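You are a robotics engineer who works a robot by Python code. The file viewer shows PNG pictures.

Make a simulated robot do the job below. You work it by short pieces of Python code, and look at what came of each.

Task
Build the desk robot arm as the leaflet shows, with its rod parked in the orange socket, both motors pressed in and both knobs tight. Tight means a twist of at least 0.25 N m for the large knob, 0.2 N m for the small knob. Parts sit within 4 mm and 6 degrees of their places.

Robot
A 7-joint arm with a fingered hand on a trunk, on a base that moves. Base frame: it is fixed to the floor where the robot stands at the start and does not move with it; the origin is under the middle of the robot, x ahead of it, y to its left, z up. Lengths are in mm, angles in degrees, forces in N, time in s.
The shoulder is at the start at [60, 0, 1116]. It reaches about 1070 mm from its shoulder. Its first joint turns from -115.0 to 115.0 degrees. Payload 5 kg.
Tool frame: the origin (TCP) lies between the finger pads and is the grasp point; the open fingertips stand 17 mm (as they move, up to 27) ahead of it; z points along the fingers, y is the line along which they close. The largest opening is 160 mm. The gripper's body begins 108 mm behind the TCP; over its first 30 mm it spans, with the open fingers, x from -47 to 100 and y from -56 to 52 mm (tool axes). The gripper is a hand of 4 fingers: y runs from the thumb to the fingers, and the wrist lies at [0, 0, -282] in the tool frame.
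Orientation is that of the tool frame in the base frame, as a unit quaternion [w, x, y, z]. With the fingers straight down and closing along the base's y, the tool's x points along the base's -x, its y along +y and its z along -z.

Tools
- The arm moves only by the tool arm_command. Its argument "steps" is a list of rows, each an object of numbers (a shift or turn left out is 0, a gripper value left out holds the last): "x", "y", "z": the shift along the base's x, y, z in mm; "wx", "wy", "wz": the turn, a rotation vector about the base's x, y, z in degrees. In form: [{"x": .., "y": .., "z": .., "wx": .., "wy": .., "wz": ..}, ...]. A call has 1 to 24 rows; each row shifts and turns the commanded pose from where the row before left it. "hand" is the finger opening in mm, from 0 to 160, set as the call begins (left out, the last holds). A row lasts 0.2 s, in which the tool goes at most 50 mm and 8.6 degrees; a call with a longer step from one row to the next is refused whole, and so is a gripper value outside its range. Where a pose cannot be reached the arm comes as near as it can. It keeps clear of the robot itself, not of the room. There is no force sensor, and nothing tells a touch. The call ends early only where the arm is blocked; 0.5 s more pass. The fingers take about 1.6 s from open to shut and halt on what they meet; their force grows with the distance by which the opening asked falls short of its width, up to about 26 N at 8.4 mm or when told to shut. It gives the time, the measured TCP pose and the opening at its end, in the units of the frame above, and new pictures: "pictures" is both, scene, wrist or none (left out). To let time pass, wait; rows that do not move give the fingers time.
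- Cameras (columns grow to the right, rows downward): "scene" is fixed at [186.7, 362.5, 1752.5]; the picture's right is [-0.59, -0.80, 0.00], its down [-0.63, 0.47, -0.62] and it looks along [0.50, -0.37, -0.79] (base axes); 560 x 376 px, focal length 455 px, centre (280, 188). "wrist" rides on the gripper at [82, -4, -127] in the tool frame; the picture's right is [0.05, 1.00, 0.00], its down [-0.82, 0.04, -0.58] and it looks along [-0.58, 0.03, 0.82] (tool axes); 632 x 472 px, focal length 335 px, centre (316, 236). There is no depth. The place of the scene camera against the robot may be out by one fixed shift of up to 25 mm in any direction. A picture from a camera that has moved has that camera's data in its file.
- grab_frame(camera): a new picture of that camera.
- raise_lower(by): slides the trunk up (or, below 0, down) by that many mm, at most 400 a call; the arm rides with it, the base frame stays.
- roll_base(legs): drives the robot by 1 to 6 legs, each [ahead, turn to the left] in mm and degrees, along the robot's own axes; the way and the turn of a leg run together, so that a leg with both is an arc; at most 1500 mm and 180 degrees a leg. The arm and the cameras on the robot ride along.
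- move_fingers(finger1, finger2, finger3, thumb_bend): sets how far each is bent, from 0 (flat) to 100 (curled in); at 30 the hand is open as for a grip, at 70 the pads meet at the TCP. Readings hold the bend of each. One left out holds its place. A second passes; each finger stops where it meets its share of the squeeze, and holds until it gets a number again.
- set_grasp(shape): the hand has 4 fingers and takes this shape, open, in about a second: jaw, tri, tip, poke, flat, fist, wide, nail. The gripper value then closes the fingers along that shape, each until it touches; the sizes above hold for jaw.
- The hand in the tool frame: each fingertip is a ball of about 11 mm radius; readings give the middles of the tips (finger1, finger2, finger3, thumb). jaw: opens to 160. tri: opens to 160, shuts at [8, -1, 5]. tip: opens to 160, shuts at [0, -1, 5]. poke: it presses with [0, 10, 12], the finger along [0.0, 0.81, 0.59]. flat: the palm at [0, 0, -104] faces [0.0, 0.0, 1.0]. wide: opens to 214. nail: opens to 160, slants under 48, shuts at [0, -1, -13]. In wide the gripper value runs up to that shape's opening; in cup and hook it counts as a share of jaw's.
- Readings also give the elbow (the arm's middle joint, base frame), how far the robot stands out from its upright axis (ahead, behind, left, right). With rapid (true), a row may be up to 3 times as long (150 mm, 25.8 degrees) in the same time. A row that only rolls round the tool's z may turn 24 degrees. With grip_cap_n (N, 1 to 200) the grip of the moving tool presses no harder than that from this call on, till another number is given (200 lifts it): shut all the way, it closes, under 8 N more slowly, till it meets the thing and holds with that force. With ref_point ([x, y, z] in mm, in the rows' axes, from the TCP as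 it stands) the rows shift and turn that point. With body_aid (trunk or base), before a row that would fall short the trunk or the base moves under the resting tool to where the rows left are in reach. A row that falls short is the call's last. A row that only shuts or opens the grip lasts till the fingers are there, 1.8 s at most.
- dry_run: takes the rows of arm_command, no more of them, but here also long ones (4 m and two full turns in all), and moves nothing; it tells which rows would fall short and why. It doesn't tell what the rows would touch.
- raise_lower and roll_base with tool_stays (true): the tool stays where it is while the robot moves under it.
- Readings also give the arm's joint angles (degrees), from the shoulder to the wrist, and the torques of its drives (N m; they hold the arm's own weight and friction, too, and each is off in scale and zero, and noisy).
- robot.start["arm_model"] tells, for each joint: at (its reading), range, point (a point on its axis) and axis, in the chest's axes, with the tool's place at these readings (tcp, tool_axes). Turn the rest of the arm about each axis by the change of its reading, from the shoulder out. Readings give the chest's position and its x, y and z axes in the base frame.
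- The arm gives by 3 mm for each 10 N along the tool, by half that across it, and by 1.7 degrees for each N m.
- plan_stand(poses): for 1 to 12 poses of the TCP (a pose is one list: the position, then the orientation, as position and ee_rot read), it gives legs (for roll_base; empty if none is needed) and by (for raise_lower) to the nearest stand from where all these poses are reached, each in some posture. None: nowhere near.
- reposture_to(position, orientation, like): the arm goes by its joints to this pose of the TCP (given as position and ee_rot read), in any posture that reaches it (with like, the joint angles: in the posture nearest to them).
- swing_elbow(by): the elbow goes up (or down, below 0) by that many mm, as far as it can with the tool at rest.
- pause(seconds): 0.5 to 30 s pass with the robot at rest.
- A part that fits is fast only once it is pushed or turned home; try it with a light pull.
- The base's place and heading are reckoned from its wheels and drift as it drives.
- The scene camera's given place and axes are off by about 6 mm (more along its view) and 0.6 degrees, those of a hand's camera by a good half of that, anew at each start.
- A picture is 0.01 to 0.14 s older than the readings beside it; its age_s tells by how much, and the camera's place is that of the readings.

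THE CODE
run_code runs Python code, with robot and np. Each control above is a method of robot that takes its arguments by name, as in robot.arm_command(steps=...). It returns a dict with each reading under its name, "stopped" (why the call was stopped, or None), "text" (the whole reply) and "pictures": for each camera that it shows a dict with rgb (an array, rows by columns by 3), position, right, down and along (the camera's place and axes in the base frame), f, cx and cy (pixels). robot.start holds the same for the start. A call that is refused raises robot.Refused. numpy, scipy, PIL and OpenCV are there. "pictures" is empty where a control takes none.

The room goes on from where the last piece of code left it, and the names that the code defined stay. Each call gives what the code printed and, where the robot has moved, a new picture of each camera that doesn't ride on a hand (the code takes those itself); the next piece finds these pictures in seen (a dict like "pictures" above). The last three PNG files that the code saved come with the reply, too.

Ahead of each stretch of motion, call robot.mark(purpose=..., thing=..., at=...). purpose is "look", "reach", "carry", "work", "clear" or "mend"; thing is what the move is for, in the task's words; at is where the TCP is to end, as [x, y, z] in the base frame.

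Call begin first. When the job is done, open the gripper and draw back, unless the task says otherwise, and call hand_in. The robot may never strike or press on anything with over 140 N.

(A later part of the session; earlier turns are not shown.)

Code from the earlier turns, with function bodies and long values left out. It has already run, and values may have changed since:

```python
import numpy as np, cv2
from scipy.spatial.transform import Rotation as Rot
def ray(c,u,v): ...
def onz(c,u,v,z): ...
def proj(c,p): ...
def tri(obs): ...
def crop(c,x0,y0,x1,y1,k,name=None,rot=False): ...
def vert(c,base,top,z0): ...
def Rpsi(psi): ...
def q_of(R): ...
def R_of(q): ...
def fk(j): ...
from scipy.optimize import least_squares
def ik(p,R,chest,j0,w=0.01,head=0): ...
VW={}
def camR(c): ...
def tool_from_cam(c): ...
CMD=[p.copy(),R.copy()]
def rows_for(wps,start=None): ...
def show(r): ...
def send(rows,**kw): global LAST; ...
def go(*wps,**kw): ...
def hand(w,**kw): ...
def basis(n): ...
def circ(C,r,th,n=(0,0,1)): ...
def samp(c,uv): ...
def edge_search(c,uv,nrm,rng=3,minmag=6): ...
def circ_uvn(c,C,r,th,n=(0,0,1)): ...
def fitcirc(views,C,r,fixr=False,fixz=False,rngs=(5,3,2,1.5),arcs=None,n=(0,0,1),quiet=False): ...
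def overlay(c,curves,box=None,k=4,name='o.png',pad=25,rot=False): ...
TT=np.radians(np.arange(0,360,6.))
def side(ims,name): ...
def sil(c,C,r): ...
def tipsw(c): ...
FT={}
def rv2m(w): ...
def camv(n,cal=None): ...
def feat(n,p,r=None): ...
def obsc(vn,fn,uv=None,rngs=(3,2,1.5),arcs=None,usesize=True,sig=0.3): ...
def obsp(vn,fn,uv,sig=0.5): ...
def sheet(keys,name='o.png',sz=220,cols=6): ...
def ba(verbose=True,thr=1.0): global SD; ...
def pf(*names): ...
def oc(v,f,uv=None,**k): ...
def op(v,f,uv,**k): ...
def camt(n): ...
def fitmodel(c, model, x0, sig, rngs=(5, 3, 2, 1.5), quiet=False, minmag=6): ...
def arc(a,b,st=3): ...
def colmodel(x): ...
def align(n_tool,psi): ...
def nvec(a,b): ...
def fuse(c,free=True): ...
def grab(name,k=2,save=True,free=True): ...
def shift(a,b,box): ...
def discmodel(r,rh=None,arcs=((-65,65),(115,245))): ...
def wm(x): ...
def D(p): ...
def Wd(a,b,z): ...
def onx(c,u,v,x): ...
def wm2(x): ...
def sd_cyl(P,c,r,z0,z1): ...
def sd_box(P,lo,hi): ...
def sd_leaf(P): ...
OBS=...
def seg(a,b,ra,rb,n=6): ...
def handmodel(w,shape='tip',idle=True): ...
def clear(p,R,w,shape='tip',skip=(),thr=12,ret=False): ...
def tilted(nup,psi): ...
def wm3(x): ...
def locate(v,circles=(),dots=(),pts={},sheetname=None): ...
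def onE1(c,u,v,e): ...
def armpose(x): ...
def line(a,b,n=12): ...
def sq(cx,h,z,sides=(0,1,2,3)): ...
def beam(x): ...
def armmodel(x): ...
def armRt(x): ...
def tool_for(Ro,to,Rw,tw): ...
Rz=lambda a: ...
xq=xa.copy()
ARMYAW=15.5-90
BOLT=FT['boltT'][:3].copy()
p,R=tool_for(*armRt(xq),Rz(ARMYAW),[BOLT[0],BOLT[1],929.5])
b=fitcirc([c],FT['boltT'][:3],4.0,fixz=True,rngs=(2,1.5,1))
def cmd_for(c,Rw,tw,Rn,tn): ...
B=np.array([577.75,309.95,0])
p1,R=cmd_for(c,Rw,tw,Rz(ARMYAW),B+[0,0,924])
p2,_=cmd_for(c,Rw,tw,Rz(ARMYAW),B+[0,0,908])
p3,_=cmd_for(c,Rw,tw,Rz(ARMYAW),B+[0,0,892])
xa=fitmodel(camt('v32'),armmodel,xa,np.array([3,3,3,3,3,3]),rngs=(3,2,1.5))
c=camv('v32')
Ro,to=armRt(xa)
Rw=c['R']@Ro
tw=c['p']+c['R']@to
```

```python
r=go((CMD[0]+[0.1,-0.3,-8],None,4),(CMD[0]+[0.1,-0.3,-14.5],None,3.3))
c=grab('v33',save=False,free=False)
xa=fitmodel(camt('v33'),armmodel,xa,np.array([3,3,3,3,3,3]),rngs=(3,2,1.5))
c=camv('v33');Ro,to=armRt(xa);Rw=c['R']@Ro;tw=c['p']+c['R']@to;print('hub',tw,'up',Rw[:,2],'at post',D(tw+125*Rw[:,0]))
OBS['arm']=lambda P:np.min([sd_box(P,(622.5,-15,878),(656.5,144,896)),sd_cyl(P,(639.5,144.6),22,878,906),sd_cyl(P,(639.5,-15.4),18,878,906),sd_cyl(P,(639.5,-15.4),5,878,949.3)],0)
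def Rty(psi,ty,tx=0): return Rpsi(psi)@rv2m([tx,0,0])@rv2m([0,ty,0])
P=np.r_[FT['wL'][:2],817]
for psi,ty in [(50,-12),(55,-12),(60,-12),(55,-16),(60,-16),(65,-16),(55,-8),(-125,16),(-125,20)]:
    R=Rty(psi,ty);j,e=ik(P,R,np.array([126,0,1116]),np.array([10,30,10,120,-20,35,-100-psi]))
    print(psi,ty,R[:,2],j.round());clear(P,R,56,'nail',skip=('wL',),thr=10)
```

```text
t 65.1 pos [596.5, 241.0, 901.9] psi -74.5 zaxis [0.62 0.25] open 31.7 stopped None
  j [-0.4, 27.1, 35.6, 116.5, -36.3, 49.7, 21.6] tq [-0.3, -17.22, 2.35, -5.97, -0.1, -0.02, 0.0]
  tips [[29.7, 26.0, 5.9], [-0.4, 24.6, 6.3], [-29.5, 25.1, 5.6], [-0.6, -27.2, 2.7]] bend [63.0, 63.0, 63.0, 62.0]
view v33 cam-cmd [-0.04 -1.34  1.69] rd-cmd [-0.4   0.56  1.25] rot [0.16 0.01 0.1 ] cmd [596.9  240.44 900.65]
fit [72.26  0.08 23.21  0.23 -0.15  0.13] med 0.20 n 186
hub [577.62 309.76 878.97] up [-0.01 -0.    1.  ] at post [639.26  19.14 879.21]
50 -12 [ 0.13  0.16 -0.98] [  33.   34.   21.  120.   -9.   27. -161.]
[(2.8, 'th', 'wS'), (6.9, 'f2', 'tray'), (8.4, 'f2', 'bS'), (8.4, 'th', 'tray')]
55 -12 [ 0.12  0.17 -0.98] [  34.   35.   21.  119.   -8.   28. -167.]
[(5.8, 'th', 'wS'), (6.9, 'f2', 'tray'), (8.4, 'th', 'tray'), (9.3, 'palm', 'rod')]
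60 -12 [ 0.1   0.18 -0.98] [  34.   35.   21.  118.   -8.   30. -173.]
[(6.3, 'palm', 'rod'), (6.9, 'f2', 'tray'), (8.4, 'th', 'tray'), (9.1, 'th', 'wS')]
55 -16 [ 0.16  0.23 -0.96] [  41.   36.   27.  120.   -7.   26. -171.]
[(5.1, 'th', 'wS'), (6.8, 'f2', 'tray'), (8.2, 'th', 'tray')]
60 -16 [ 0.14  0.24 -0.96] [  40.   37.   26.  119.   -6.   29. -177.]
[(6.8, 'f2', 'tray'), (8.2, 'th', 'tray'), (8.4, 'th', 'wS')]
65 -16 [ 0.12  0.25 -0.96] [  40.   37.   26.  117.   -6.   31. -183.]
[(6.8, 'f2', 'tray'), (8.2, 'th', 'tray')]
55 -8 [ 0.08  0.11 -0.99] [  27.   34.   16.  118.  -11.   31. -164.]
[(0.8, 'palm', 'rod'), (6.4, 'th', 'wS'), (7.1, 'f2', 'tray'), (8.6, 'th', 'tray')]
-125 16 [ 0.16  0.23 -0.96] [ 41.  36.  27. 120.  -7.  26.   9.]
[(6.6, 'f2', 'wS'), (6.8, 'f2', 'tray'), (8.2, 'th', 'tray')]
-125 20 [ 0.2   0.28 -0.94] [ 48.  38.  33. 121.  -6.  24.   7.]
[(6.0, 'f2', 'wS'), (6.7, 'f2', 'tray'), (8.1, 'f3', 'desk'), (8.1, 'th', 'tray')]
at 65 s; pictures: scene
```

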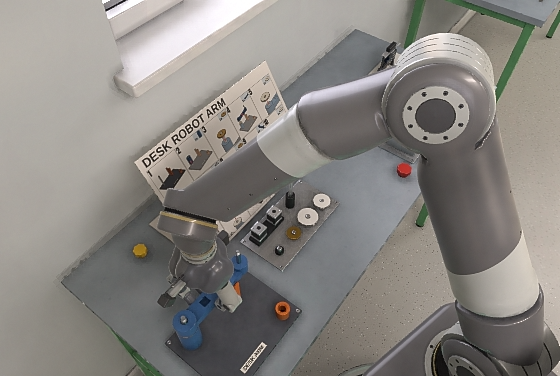

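```python
Rg=Rty(-125,15);Pg=np.r_[FT['wL'][:2],813]-Rg@np.array([0,-1,4.3])
for h in (0,20,40,60,80,100,130):
    print(h,end=' ');clear(Pg+[0,0,h],Rg,60,'nail',skip=('wL',),thr=12)
robot.mark(purpose='clear',thing='upper arm',at=[597,238,975])
r=go((CMD[0]+[0,0,1],None,2),hand=54,grip_cap_n=200)
r=go((CMD[0]+[0,0,25],None,13),([597,236,975],-78,30))
robot.mark(purpose='reach',thing='large white disc',at=Pg.round(1).tolist())
Rm=Rty(-115,9)
r=go(([610,170,990],-88,45),([648,-35,975],Rm,45))
r=robot.set_grasp(shape='nail');LAST=r
c=grab('v34')
```

```text
0 [(-6.0, 'f2', 'tray'), (-5.2, 'th', 'tray'), (-3.2, 'f2', 'desk'), (-0.3, 'th', 'desk'), (4.5, 'f2', 'wS'), (5.9, 'th', 'bS'), (11.0, 'f3', 'desk')]
20 [(11.3, 'th', 'bS'), (11.6, 'f2', 'wS'), (11.9, 'f2', 'tray')]
40 []
60 []
80 []
100 []
130 []
t 65.8 pos [597.3, 240.6, 900.9] psi -74.5 zaxis [0.55 0.16] open 35.1 stopped None
  j [-0.4, 27.2, 35.6, 116.6, -36.4, 49.6, 21.7] tq [-0.24, -18.85, 3.01, -7.53, -0.15, -0.26, 0.01]
  tips [[29.7, 28.2, 5.3], [-0.2, 28.2, 6.3], [-30.0, 27.3, 6.2], [-0.6, -29.8, 3.9]] bend [61.0, 61.0, 62.0, 61.0]
t 67.3 pos [596.5, 236.0, 974.5] psi -77.7 zaxis [-0.02  0.16] open 54.3 stopped None
  j [3.0, 19.7, 38.3, 113.5, -31.5, 60.4, 14.5] tq [0.12, -16.81, 2.76, -10.03, -0.18, -0.24, -0.08]
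  tips [[30.5, 37.1, 5.9], [0.7, 37.1, 6.1], [-29.9, 37.2, 6.3], [-0.2, -40.4, 3.7]] bend [57.0, 57.0, 57.0, 56.0]
t 69.2 pos [647.9, -36.9, 973.9] psi -114.8 zaxis [3.58 8.39] open 54.3 stopped None
  j [33.5, 14.8, 26.4, 118.0, -11.0, 53.9, 0.2] tq [-0.1, -16.66, 1.33, -9.5, 0.09, -0.34, -0.01]
  tips [[30.5, 37.1, 5.9], [0.7, 37.1, 6.1], [-29.9, 37.2, 6.3], [-0.2, -40.4, 3.7]] bend [57.0, 57.0, 57.0, 56.0]
view v34 cam-cmd [ 0.9  -1.19 -1.09] rd-cmd [ 1.  -0.2 -0.9] rot [-0.09 -0.06  0.23] cmd [648. -35. 975.]
at 70 s; pictures: scene, w_v34.png
```

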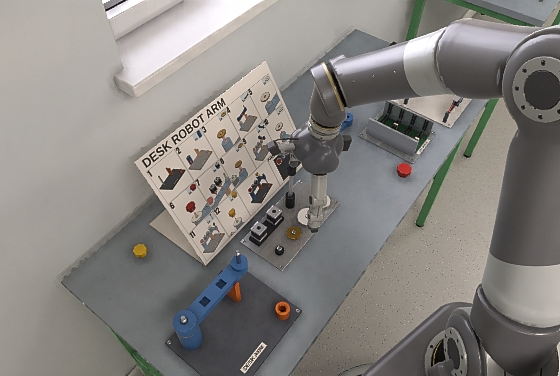

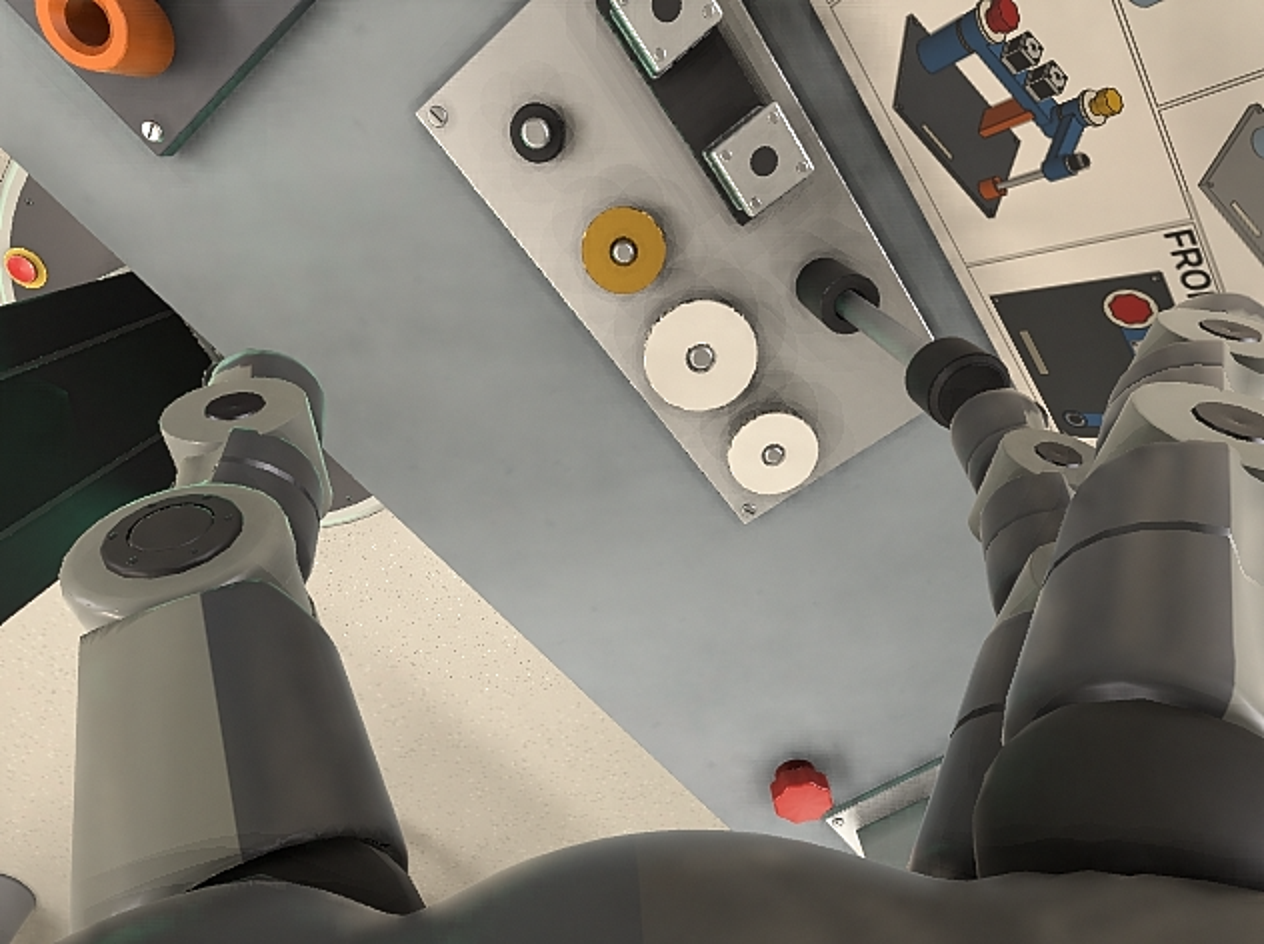

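```python
c=locate('v34',['bS','wL','wS'],['m2','t3','t1','p2']);pf('wL')
Pg=np.r_[FT['wL'][:2],813]-Rg@np.array([0.3,-1,4.3])
r=go((Pg+[-10,-4,110],Rg,12),(Pg+[0,0,55],Rg,11),(Pg+[0,0,24],Rg,8),hand=58)
c=grab('v35')
c=locate('v35',[('wL',[(-90,90),(130,200)])],['m2'],sheetname='b.png')
print(c['R'].T@(FT['wL'][:3]-c['p']))
```

```text
v34 res {'bS': [0.0, 0.2], 'wL': [0.2, -0.1], 'wS': [0.1, 0.1], 'm2': [-0.0, 0.8], 't3': [-0.3, 0.2], 't1': [0.3, -0.9], 'p2': [-0.1, -0.4]} tcp-cmd [ 0.43 -1.28 -0.37]
wL [668.04 -73.91 815.76  25.79] +- [0.29 0.32 0.31 0.11]
t 73.8 pos [667.5, -74.5, 840.9] psi -125.0 zaxis [ 8.63 12.44] open 56.9 stopped None
  j [35.9, 31.7, 21.8, 119.7, 0.0, 30.2, 2.8] tq [0.66, -21.31, 2.82, -6.83, 0.23, -0.46, 0.0]
  tips [[29.9, 123.5, -14.5], [-0.1, 38.8, -3.6], [-29.4, 125.2, -14.7], [0.5, -41.3, -5.1]] bend [2.0, 58.0, 1.0, 43.0]
view v35 cam-cmd [0.47 2.05 0.47] rd-cmd [-0.55  1.13 -0.18] rot [ 0.21 -0.05  0.02] cmd [668.05 -75.63 841.08]
v35 res {'wL': [-0.2, -0.1], 'm2': [0.2, 0.1]} tcp-cmd [ 0.12  0.36 -0.02]
[-5.63 -0.93 24.73]
at 74 s; pictures: scene, w_v35.png, b.png
```

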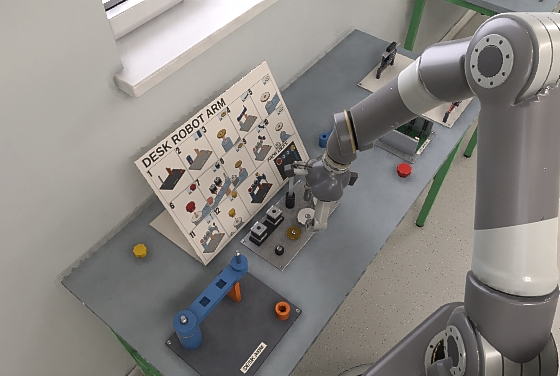

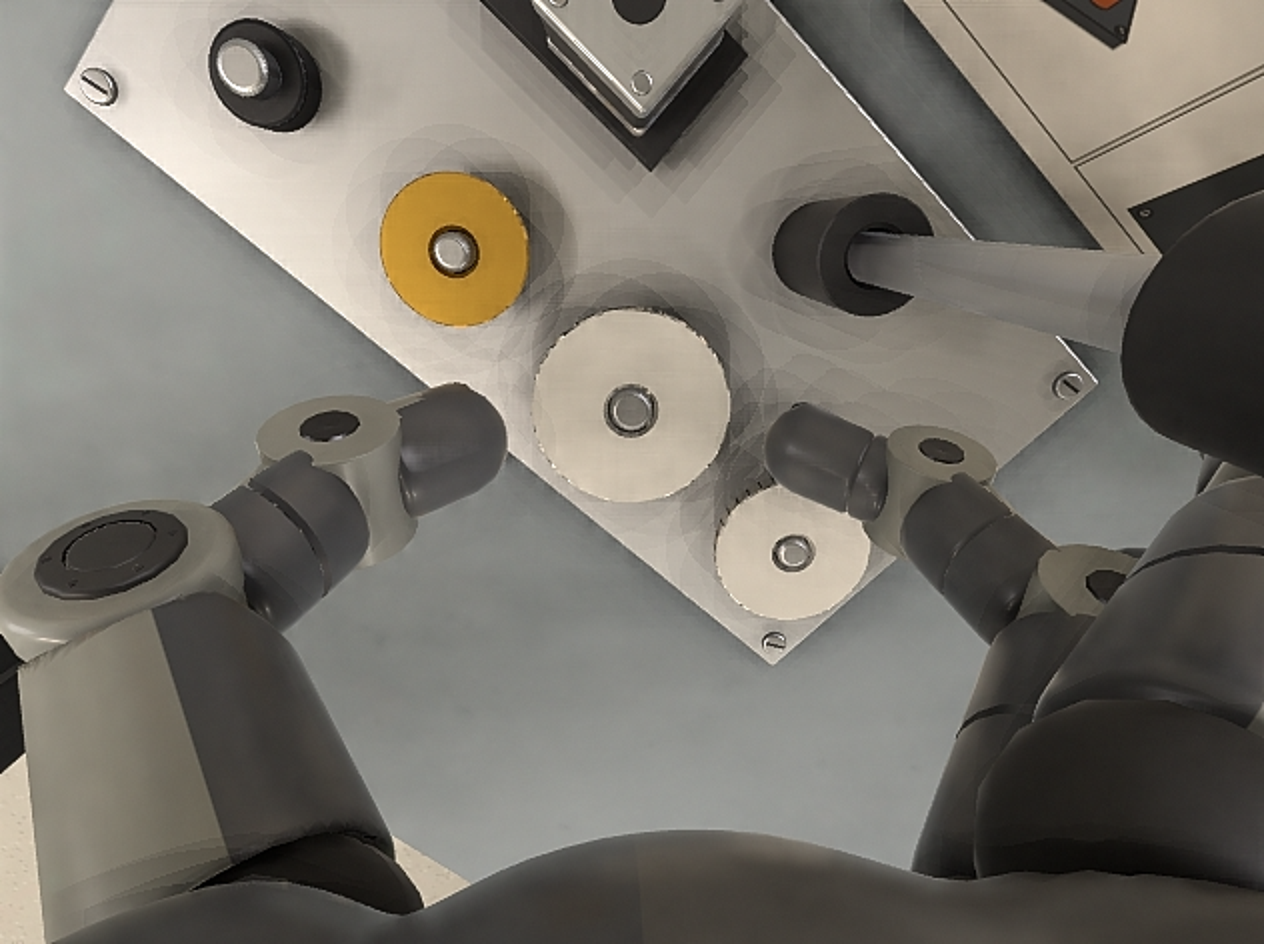

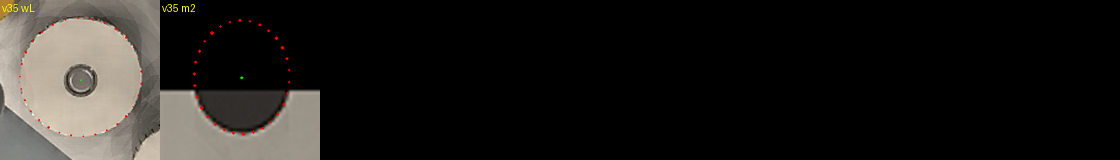

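```python
p=CMD[0]+CMD[1]@np.array([0.2,-0.2,0])
r=go((p+[0,0,-12],None,6),(p+[0,0,-24],None,4))
c=grab('v36',save=False)
r=hand(0,grip_cap_n=5)
c=grab('v37',save=False,free=False)
WL=discmodel(25.9,7.1)
for v in ('v36','v37'): x=fitmodel(camt(v),WL,[0.5,-1,1.5,-15,0],np.array([3,3,3,5,5]),rngs=(4,2,1.5,1))
side([crop(VW['v36'],200,140,450,300,3),overlay(camt('v37'),WL(x),box=[200,140,450,300],k=3,name=None)],'a.png')
```

```text
t 75.2 pos [666.9, -75.2, 815.9] psi -125.0 zaxis [ 8.63 12.44] open 56.9 stopped None
  j [35.4, 34.9, 21.0, 119.6, 0.4, 26.7, 3.3] tq [-0.12, -21.27, 2.39, -6.47, 0.06, -0.38, -0.01]
  tips [[29.9, 123.5, -14.5], [-0.1, 38.8, -3.6], [-29.4, 125.2, -14.7], [0.5, -41.3, -5.1]] bend [2.0, 58.0, 1.0, 43.0]
view v36 cam-cmd [-0.09  0.38 -0.75] rd-cmd [-1.1   0.16 -1.23] rot [ 0.29 -0.09 -0.01] cmd [668.   -75.36 817.13]
t 76.7 pos [667.2, -75.5, 816.2] psi -125.0 zaxis [ 8.63 12.44] open 43.1 stopped None
  j [35.3, 34.9, 21.0, 119.6, 0.4, 26.9, 3.3] tq [-0.01, -20.48, 2.81, -5.13, 0.16, -0.11, -0.04]
  tips [[29.4, 115.4, -7.7], [0.0, 30.4, -12.3], [-29.9, 115.7, -6.6], [-0.9, -35.9, -13.4]] bend [10.0, 65.0, 10.0, 47.0]
view v37 cam-cmd [ 0.25  0.08 -0.54] rd-cmd [-0.8  -0.14 -0.93] rot [ 0.29 -0.07 -0.  ] cmd [668.   -75.36 817.13]
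fit [  1.32  -0.77   1.31 -14.64  -1.22] med 0.22 n 130
fit [  1.44  -2.19   1.39 -14.61   0.29] med 0.21 n 132
at 77 s; pictures: scene, a.png
```

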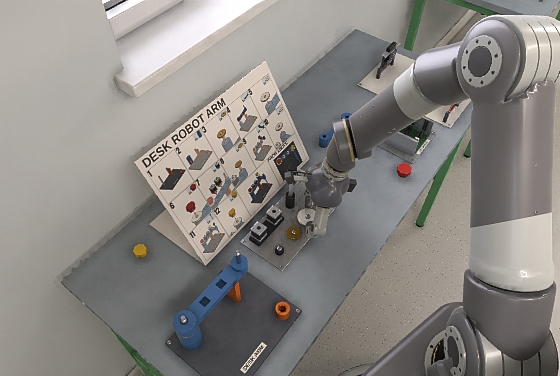

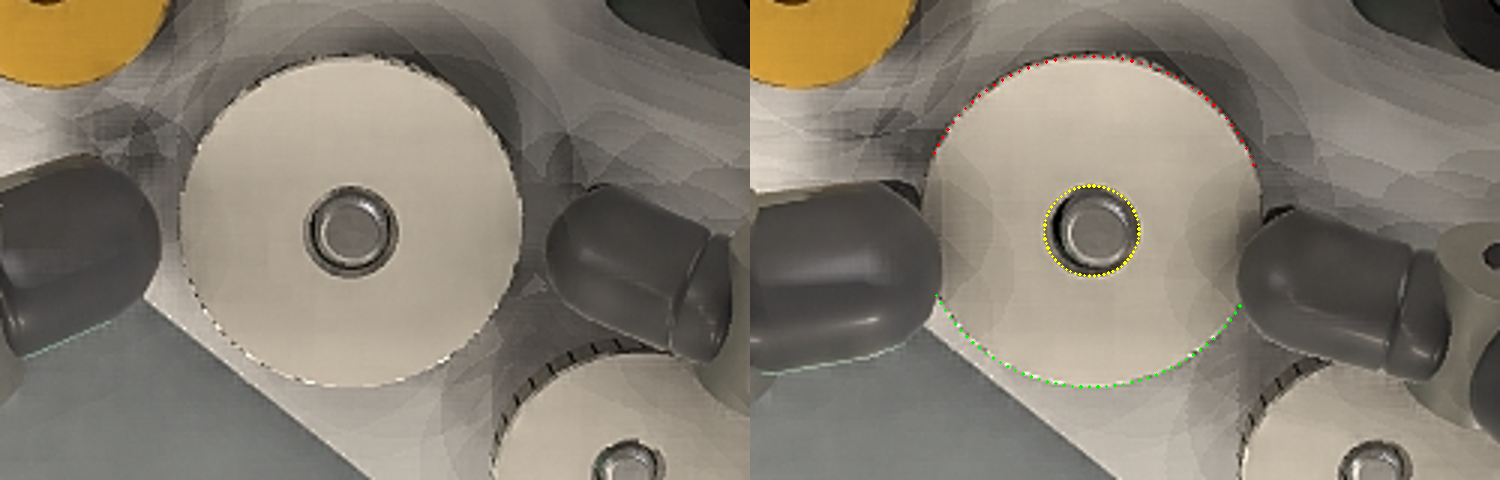

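```python
robot.mark(purpose='carry',thing='large white disc',at=[577.7,310,915])
p=CMD[0]+CMD[1]@np.array([0,0.7,0])
r=go((p+[0,0,6],None,3),(p+[0,0,16],None,5))
c=grab('v38',save=False)
x=fitmodel(camt('v38'),WL,x,np.array([3,3,3,5,5]),rngs=(4,2,1.5,1))
overlay(camt('v38'),WL(x),box=[200,140,450,300],k=3,name='a.png')
```

```text
t 78.1 pos [669.4, -75.7, 831.9] psi -125.0 zaxis [ 8.63 12.44] open 43.1 stopped None
  j [36.4, 33.0, 22.3, 119.6, -0.9, 29.0, 4.0] tq [0.15, -20.6, 2.79, -7.03, 0.06, -0.31, -0.1]
  tips [[29.9, 100.1, 1.9], [0.0, 30.4, -12.3], [-30.0, 100.9, 2.2], [-0.9, -35.9, -13.4]] bend [22.0, 65.0, 22.0, 47.0]
view v38 cam-cmd [ 0.76 -0.13 -1.37] rd-cmd [ 0.83  0.06 -1.23] rot [ 0.15 -0.13 -0.11] cmd [668.57 -75.76 833.13]
fit [  1.01  -2.14   1.38 -10.72   0.74] med 0.22 n 115
at 78 s; pictures: scene, a.png
```

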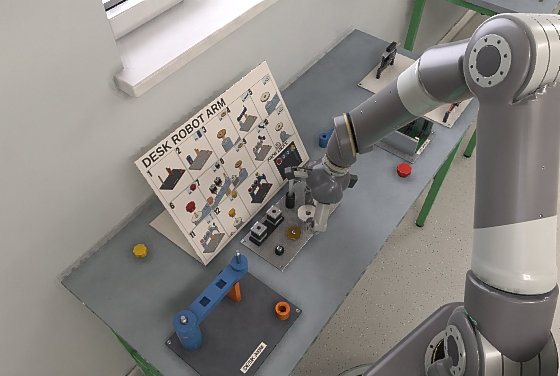

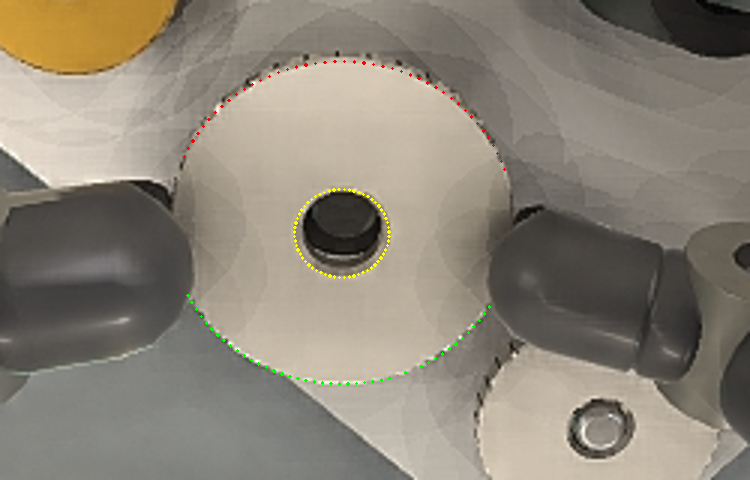

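```python
Rb=align(nvec(-9.5,0.5),-90);pb=np.array([577.7,310,942])-Rb@np.array([1,-2.1,1.4])
p=CMD[0].copy();R=CMD[1]
Rm=Rot.from_matrix([R,Rb]).mean([.8,.2]).as_matrix()
r=go((p+[-5,2,25],None,18),([635,-50,935],R,33),([598,30,985],Rm,38),([570,250,980],Rb,42),(pb+[0,-8,12],Rb,30),(pb,Rb,12))
c=grab('v39')
x=fitmodel(camt('v39'),WL,x,np.array([3,3,3,9,5]),rngs=(5,3,2,1.5,1))
overlay(camt('v39'),WL(x),box=[200,100,450,300],k=4,name='a.png')
```

```text
t 82.2 pos [579.6, 308.9, 943.2] psi -90.0 zaxis [-0.41  9.77] open 43.4 stopped None
  j [0.0, 24.2, 39.5, 115.0, -23.0, 47.5, 31.4] tq [0.82, -18.07, 3.64, -9.0, 0.12, -0.52, -0.06]
  tips [[30.2, 100.1, 2.0], [0.3, 29.8, -11.2], [-30.0, 100.9, 2.2], [0.4, -35.9, -14.8]] bend [23.0, 65.0, 22.0, 46.0]
view v39 cam-cmd [ 0.17  1.99 -0.08] rd-cmd [-0.21  0.12  0.  ] rot [0.25 0.03 0.02] cmd [579.81 308.78 943.2 ]
fit [  1.04  -1.53   3.78 -17.22  -0.56] med 0.25 n 109
at 82 s; pictures: scene, w_v39.png, a.png
```

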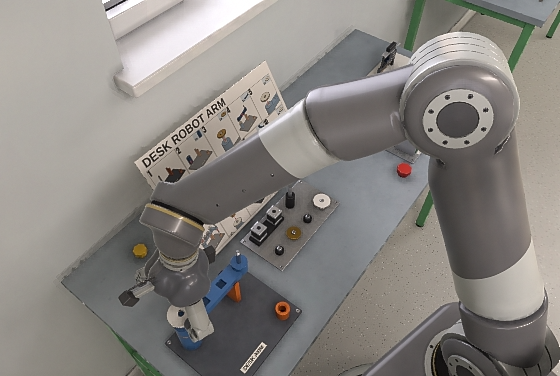

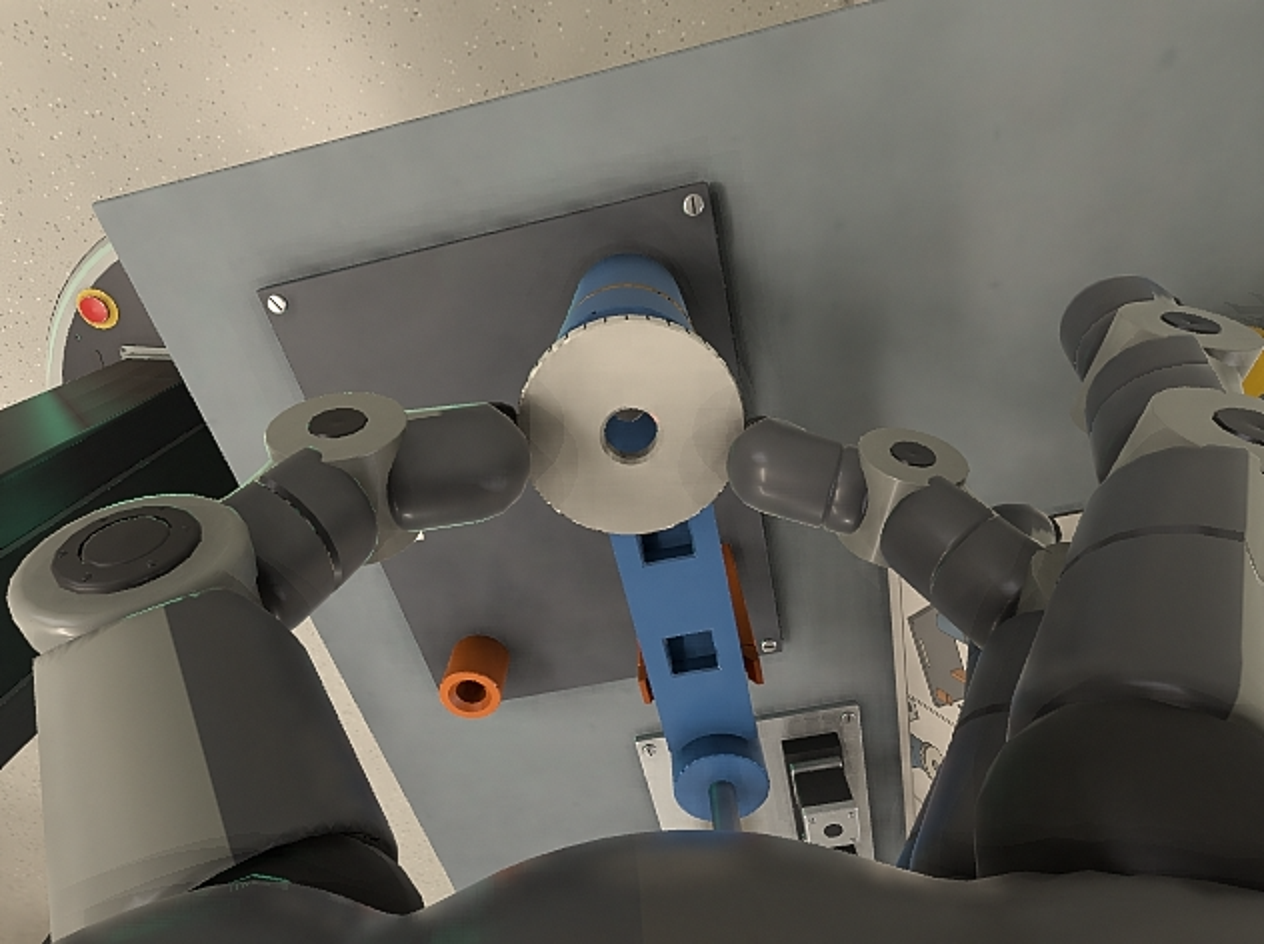

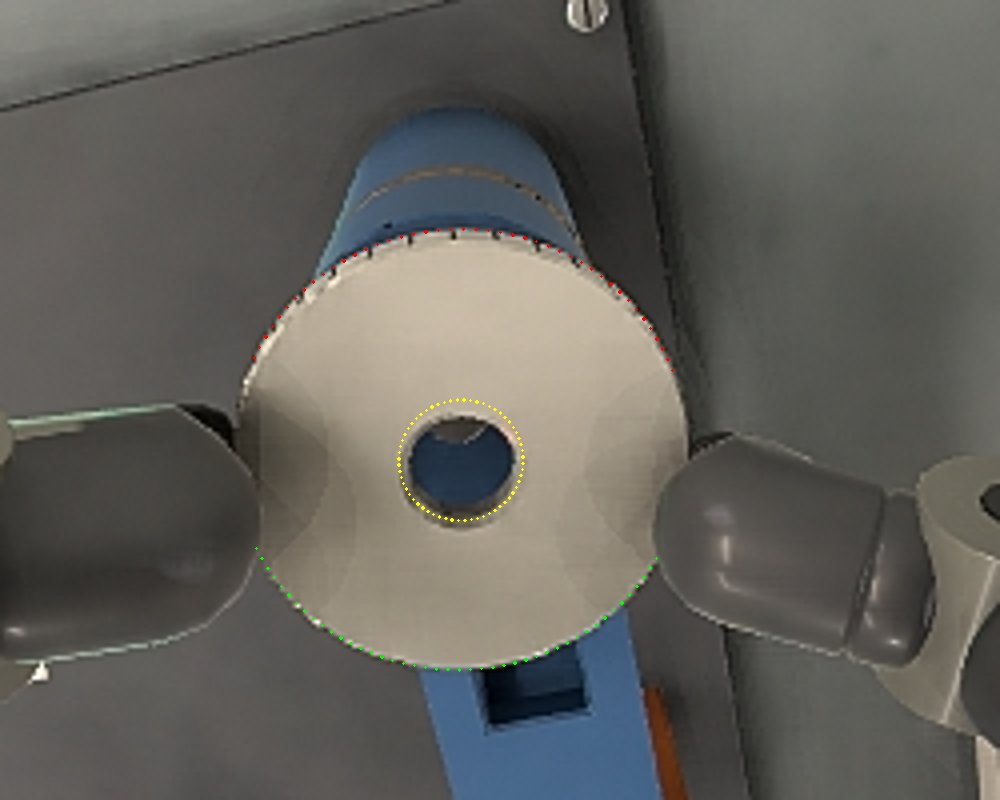

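```python
def thick(r,T,rh,rb):
    def m(x):
        n=nvec(x[3],x[4]);C=np.array(x[:3])
        return [circ(C+n*T,r,arc(-55,55),n),circ(C,r,arc(118,242),n),circ(C,rh,arc(100,260,8),n),circ(C+n*1.0,rb,arc(-60,60,8),n)]
    return m
# thickness from the side band of the small disc, seen obliquely in v35 / v4
c=camv('v35');b=fitcirc([c],FT['wS'][:3]-[0,0,6],22,fixr=True,arcs=[[(60,130)]],rngs=(2,1.5),fixz=True)
im=overlay(c,[circ(FT['wS'][:3]-[0,0,t],22,TT) for t in (0,4,6,8)],k=8,pad=8,name=None)
WLt=thick(25.9,5.6,7.3,6.3)
x=fitmodel(camt('v39'),WLt,[1,-1.5,1.5,-10,0],np.array([3,3,3,9,5]),rngs=(3,2,1.5,1))
side([im,overlay(camt('v39'),WLt(x),box=[240,140,390,280],k=6,name=None)],'a.png')
c=locate('v39',['sock'],['p1','p4','p3'],{'t3':(650,750),'t4':(848,716)})
n=nvec(*x[3:]);Wc=c['p']+c['R']@(x[:3]+5.6*n);print('bottom',Wc,c['R']@n);pf('boltT')
print('bolt far edge',onz(c,200+458/4,100+443/4,921.4))
```

```text
circle [ 684.34 -134.13  809.66   22.  ] med res 0.10 n 13
fit [ 1.23 -1.35  1.28 -9.46 -1.55] med 0.15 n 118
v39 res {'sock': [0.0, -0.2], 'p1': [0.1, 0.1], 'p4': [-0.1, 0.2], 'p3': [0.0, -0.1], 't3': [-0.2, -0.5], 't4': [-0.0, 0.3]} tcp-cmd [-0.14  0.11 -0.36]
bottom [578.11 310.34 936.2 ] [-0.04  0.   -1.  ]
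boltT [577.64 310.02 921.11   4.2 ] +- [ 0.26  0.25  0.41 20.  ]
bolt far edge [577.97 305.79 921.4 ]
at 82 s; pictures: a.png
```

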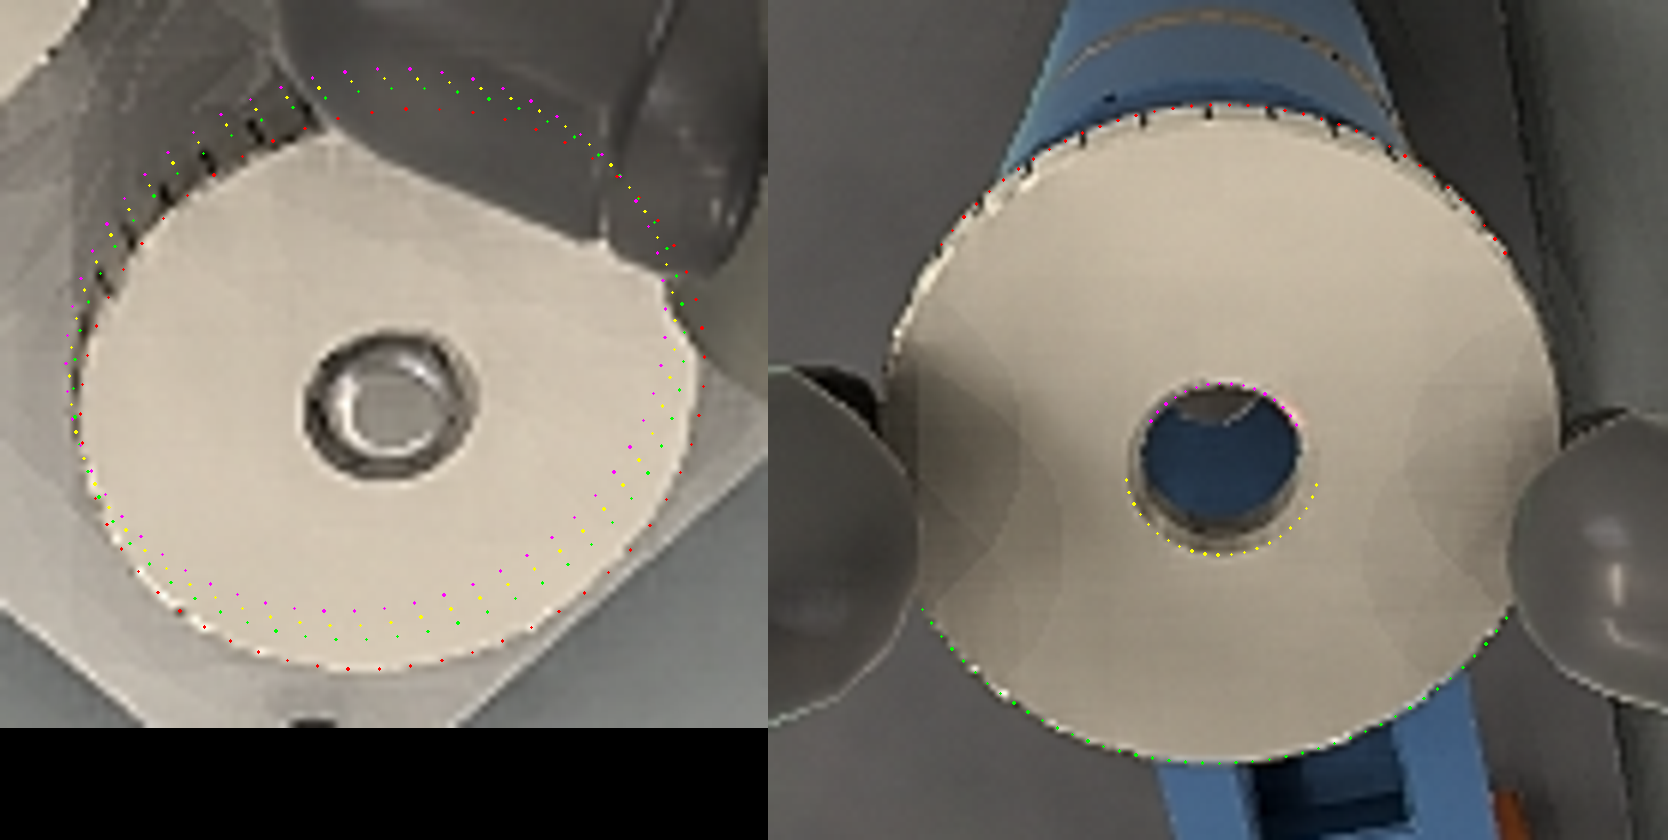

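```python
p=CMD[0]+[-0.3,-0.3,0]
r=go((p+[0,0,-11],None,6),(p+[0,0,-28.5],None,3.5))
c=grab('v40',save=False,free=False)
x2=fitmodel(camt('v40'),lambda x:WLt(x)[:2],x,np.array([1,1,1,9,5]),rngs=(3,2,1.5,1))
overlay(camt('v40'),WLt(x),box=[220,110,410,290],k=5,name='a.png')
```

```text
t 83.8 pos [579.5, 309.0, 915.6] psi -90.0 zaxis [-0.49  9.85] open 43.3 stopped None
  j [-1.7, 26.9, 37.6, 116.0, -24.0, 43.4, 33.9] tq [1.61, -17.96, 2.78, -8.49, -0.29, -0.65, -0.07]
  tips [[30.2, 100.1, 2.0], [0.3, 29.8, -11.2], [-30.0, 100.9, 2.2], [-0.4, -36.0, -13.7]] bend [23.0, 65.0, 22.0, 46.0]
view v40 cam-cmd [-0.01  0.04 -0.58] rd-cmd [-0.01  0.52  0.9 ] rot [ 0.36 -0.07 -0.01] cmd [579.51 308.48 914.7 ]
fit [ 1.24 -1.56  1.35 -9.45 -2.24] med 0.10 n 79
at 84 s; pictures: scene, a.png
```

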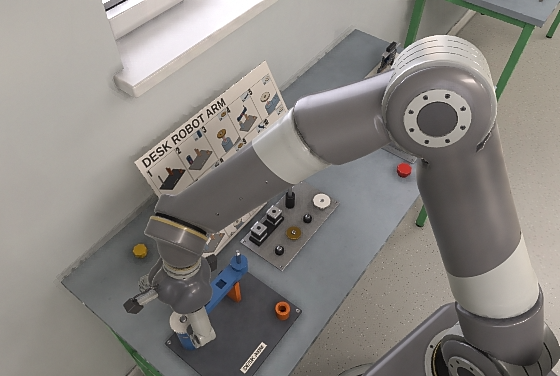

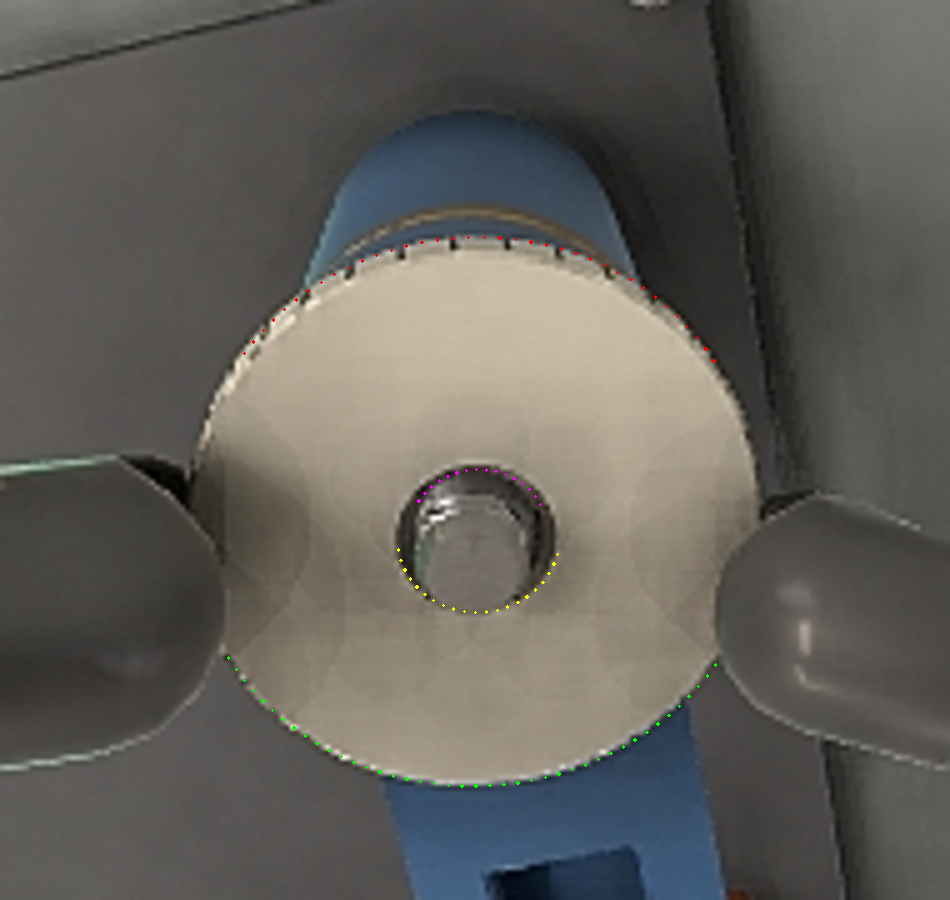

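```python
robot.mark(purpose='clear',thing='large white disc',at=[577,300,985])
r=hand(62,grip_cap_n=200)
c=grab('v41',save=False)
cc=camv('v41');print(fitcirc([cc],[577.7,310,913],25.9,fixr=True,arcs=[[(-200,20)]],rngs=(3,2,1)))
def star(x,N=8):
    th=np.radians(np.arange(0,360,3.));r=x[3]+x[4]*np.cos(N*(th-np.radians(x[5])))
    return np.stack([x[0]+r*np.cos(th),x[1]+r*np.sin(th),np.full_like(th,x[2])],1)
p=tri([(camv('v1'),540/2,294/2),(camv('v2'),108/2,212/2),(camv('v0'),546/2,459/2),(camv('v34'),802/2,797/2)]);print(p)
side([crop(VW['v2'],15,70,100,145,7),crop(VW['v1'],240,115,300,175,8),crop(VW['v6'],0,330,50,380,8)],'a.png')
print('cage',[D(tri([(camv('v1'),a[0]/2,a[1]/2),(camv('v0'),b[0]/2,b[1]/2),(camv('S'),s[0]/3,s[1]/3)])[0]) for a,b,s in [((417,357),(443,524),(1256,428)),((503,548),(512,661),(1105,355))]],D(FT['k4']),D(FT['k3']),D(p[0]))
```

```text
t 85.4 pos [580.5, 309.5, 914.9] psi -90.0 zaxis [-0.49  9.85] open 62.2 stopped None
  j [-1.7, 26.9, 37.5, 116.0, -24.0, 43.3, 33.9] tq [0.2, -18.58, 3.88, -8.67, 0.0, -0.5, -0.04]
  tips [[29.7, 124.4, -15.3], [1.0, 42.7, -1.7], [-30.0, 124.4, -14.9], [-0.4, -43.5, -2.0]] bend [1.0, 56.0, 2.0, 43.0]
view v41 cam-cmd [ 0.52  0.03 -0.04] rd-cmd [0.99 1.02 0.2 ] rot [ 0.31 -0.06 -0.06] cmd [579.51 308.48 914.7 ]
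circle [577.36 309.86 912.15  25.9 ] med res 0.19 n 73
[577.36 309.86 912.15  25.9 ]
(array([ 630.62, -379.56,  814.  ]), [array([-0. , -0.3]), array([0.7, 0.7]), array([-0.3,  0. ]), array([-0. ,  0.2])])
cage [array([ 511.18, -603.39,  859.58]), array([ 668.11, -608.04,  851.78])] [ 507.59 -587.67  800.66] [ 669.14 -587.07  802.7 ] [ 506.25 -534.28  814.  ]
at 85 s; pictures: scene, a.png
```

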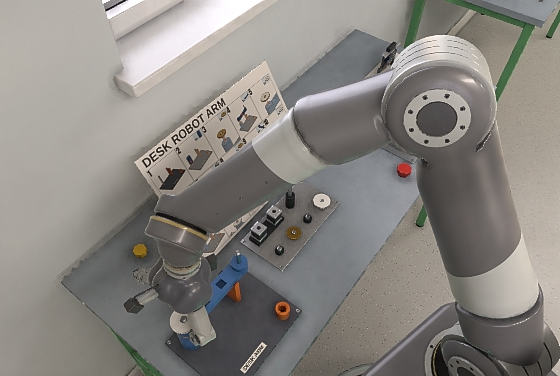

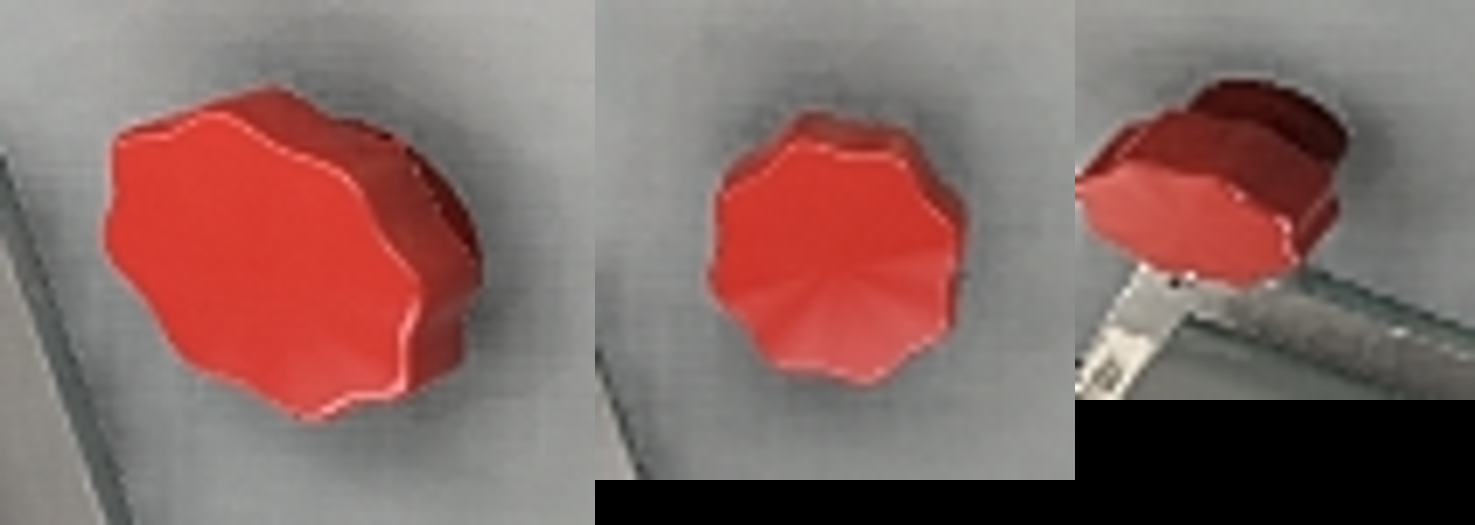

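```python
def fitoct(obs,x0):
    def corners(x):
        a=np.radians(x[4]+45*np.arange(8));return np.stack([x[0]+x[3]*np.cos(a),x[1]+x[3]*np.sin(a),np.full(8,x[2])],1)
    def f(x):
        o=[]
        for c,uv in obs:
            P=proj(c,corners(x));d=uv[:,None]-P[None];i=np.linalg.norm(d,axis=2).argmin(1);o.append(d[np.arange(len(uv)),i].ravel())
        return np.concatenate(o)
    best=min([least_squares(f,np.r_[x0[:4],a]) for a in (0,15,30)],key=lambda s:s.cost);print('oct',best.x,'rms',np.sqrt(2*best.cost/len(best.fun)));return best.x
k2=np.array([(113,137),(220,112),(350,180),(417,285),(403,390),(310,418),(183,360),(105,245)])/7+[15,70]
k1=(np.array([(800,140),(893,153),(955,228),(950,325),(873,382),(772,367),(710,280),(720,192)])-[595,0])/8+[240,115]
xr=fitoct([(camv('v2'),k2),(camv('v1'),k1)],[630,-379,820,19])
OBS['cage']=lambda P:sd_box(P,(505,-700,790),(672,-601,858))
OBS['wLp']=lambda P:sd_cyl(P,(639.5,144.6),26,907,913);OBS.pop('wL')
PSI=(xr[4]+22.5+90)%45-45;print(PSI)
for psi in (PSI,PSI+45): print(psi,end=' ');clear(np.r_[xr[:2],xr[2]+2],Rpsi(psi),54,'tip',thr=15)
```

```text
oct [ 630.85 -379.19  817.39   19.34   14.61] rms 0.5241756520245324
-7.891221219947937
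-7.891221219947937 [(-0.8, 'f2', 'desk'), (2.1, 'th', 'desk'), (8.6, 'th', 'cage')]
37.10877878005206 [(-6.1, 'th', 'cage'), (-0.8, 'f2', 'desk'), (2.1, 'th', 'desk')]
at 85 s; pictures: none, as the robot has not moved
```

```python
r=go((CMD[0]+[0,0,25],None,13),([577,300,978],Rty(-86,5),35))
robot.mark(purpose='reach',thing='red knob',at=[630.9,-379.2,821])
r=go(([580,200,990],-72,48),([610,-230,980],-25,48),([628,-368,905],-8,42))
r=robot.set_grasp(shape='tip');LAST=r;show(r)
c=grab('v42')
```

```text
t 86.7 pos [577.8, 301.3, 978.4] psi -85.9 zaxis [-0.33  4.85] open 62.2 stopped None
  j [-1.9, 20.8, 39.1, 112.1, -27.0, 57.4, 26.8] tq [0.07, -17.72, 2.68, -10.05, -0.12, -0.36, -0.1]
  tips [[29.7, 124.4, -15.3], [1.0, 42.7, -1.7], [-30.0, 124.4, -14.9], [-0.4, -43.5, -2.0]] bend [1.0, 56.0, 2.0, 43.0]
t 90.4 pos [629.3, -368.0, 903.0] psi -7.9 zaxis [0.01 0.11] open 62.2 stopped None
  j [59.5, 37.4, 26.7, 96.1, -36.5, 60.2, -123.0] tq [-0.07, -24.55, 3.76, -9.23, 0.13, -0.16, -0.04]
  tips [[29.7, 124.4, -15.3], [1.0, 42.7, -1.7], [-30.0, 124.4, -14.9], [-0.4, -43.5, -2.0]] bend [1.0, 56.0, 2.0, 43.0]
t 91.3 pos [629.3, -367.8, 903.1] psi -8.1 zaxis [ 0.11 -0.12] open 159.4 stopped None
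  j [59.4, 37.2, 26.7, 96.5, -36.4, 59.8, -122.6] tq [0.4, -25.11, 3.84, -8.92, 0.04, -0.14, -0.02]
  tips [[29.7, 124.4, -15.3], [0.4, 90.2, 5.3], [-30.0, 124.4, -14.9], [0.3, -91.1, 5.0]] bend [1.0, 30.0, 2.0, 32.0]
view v42 cam-cmd [ 1.23 -0.3  -1.47] rd-cmd [ 1.3  0.2 -1.9] rot [-0.05 -0.09 -0.1 ] cmd [ 628. -368.  905.]
at 91 s; pictures: scene, w_v42.png
```

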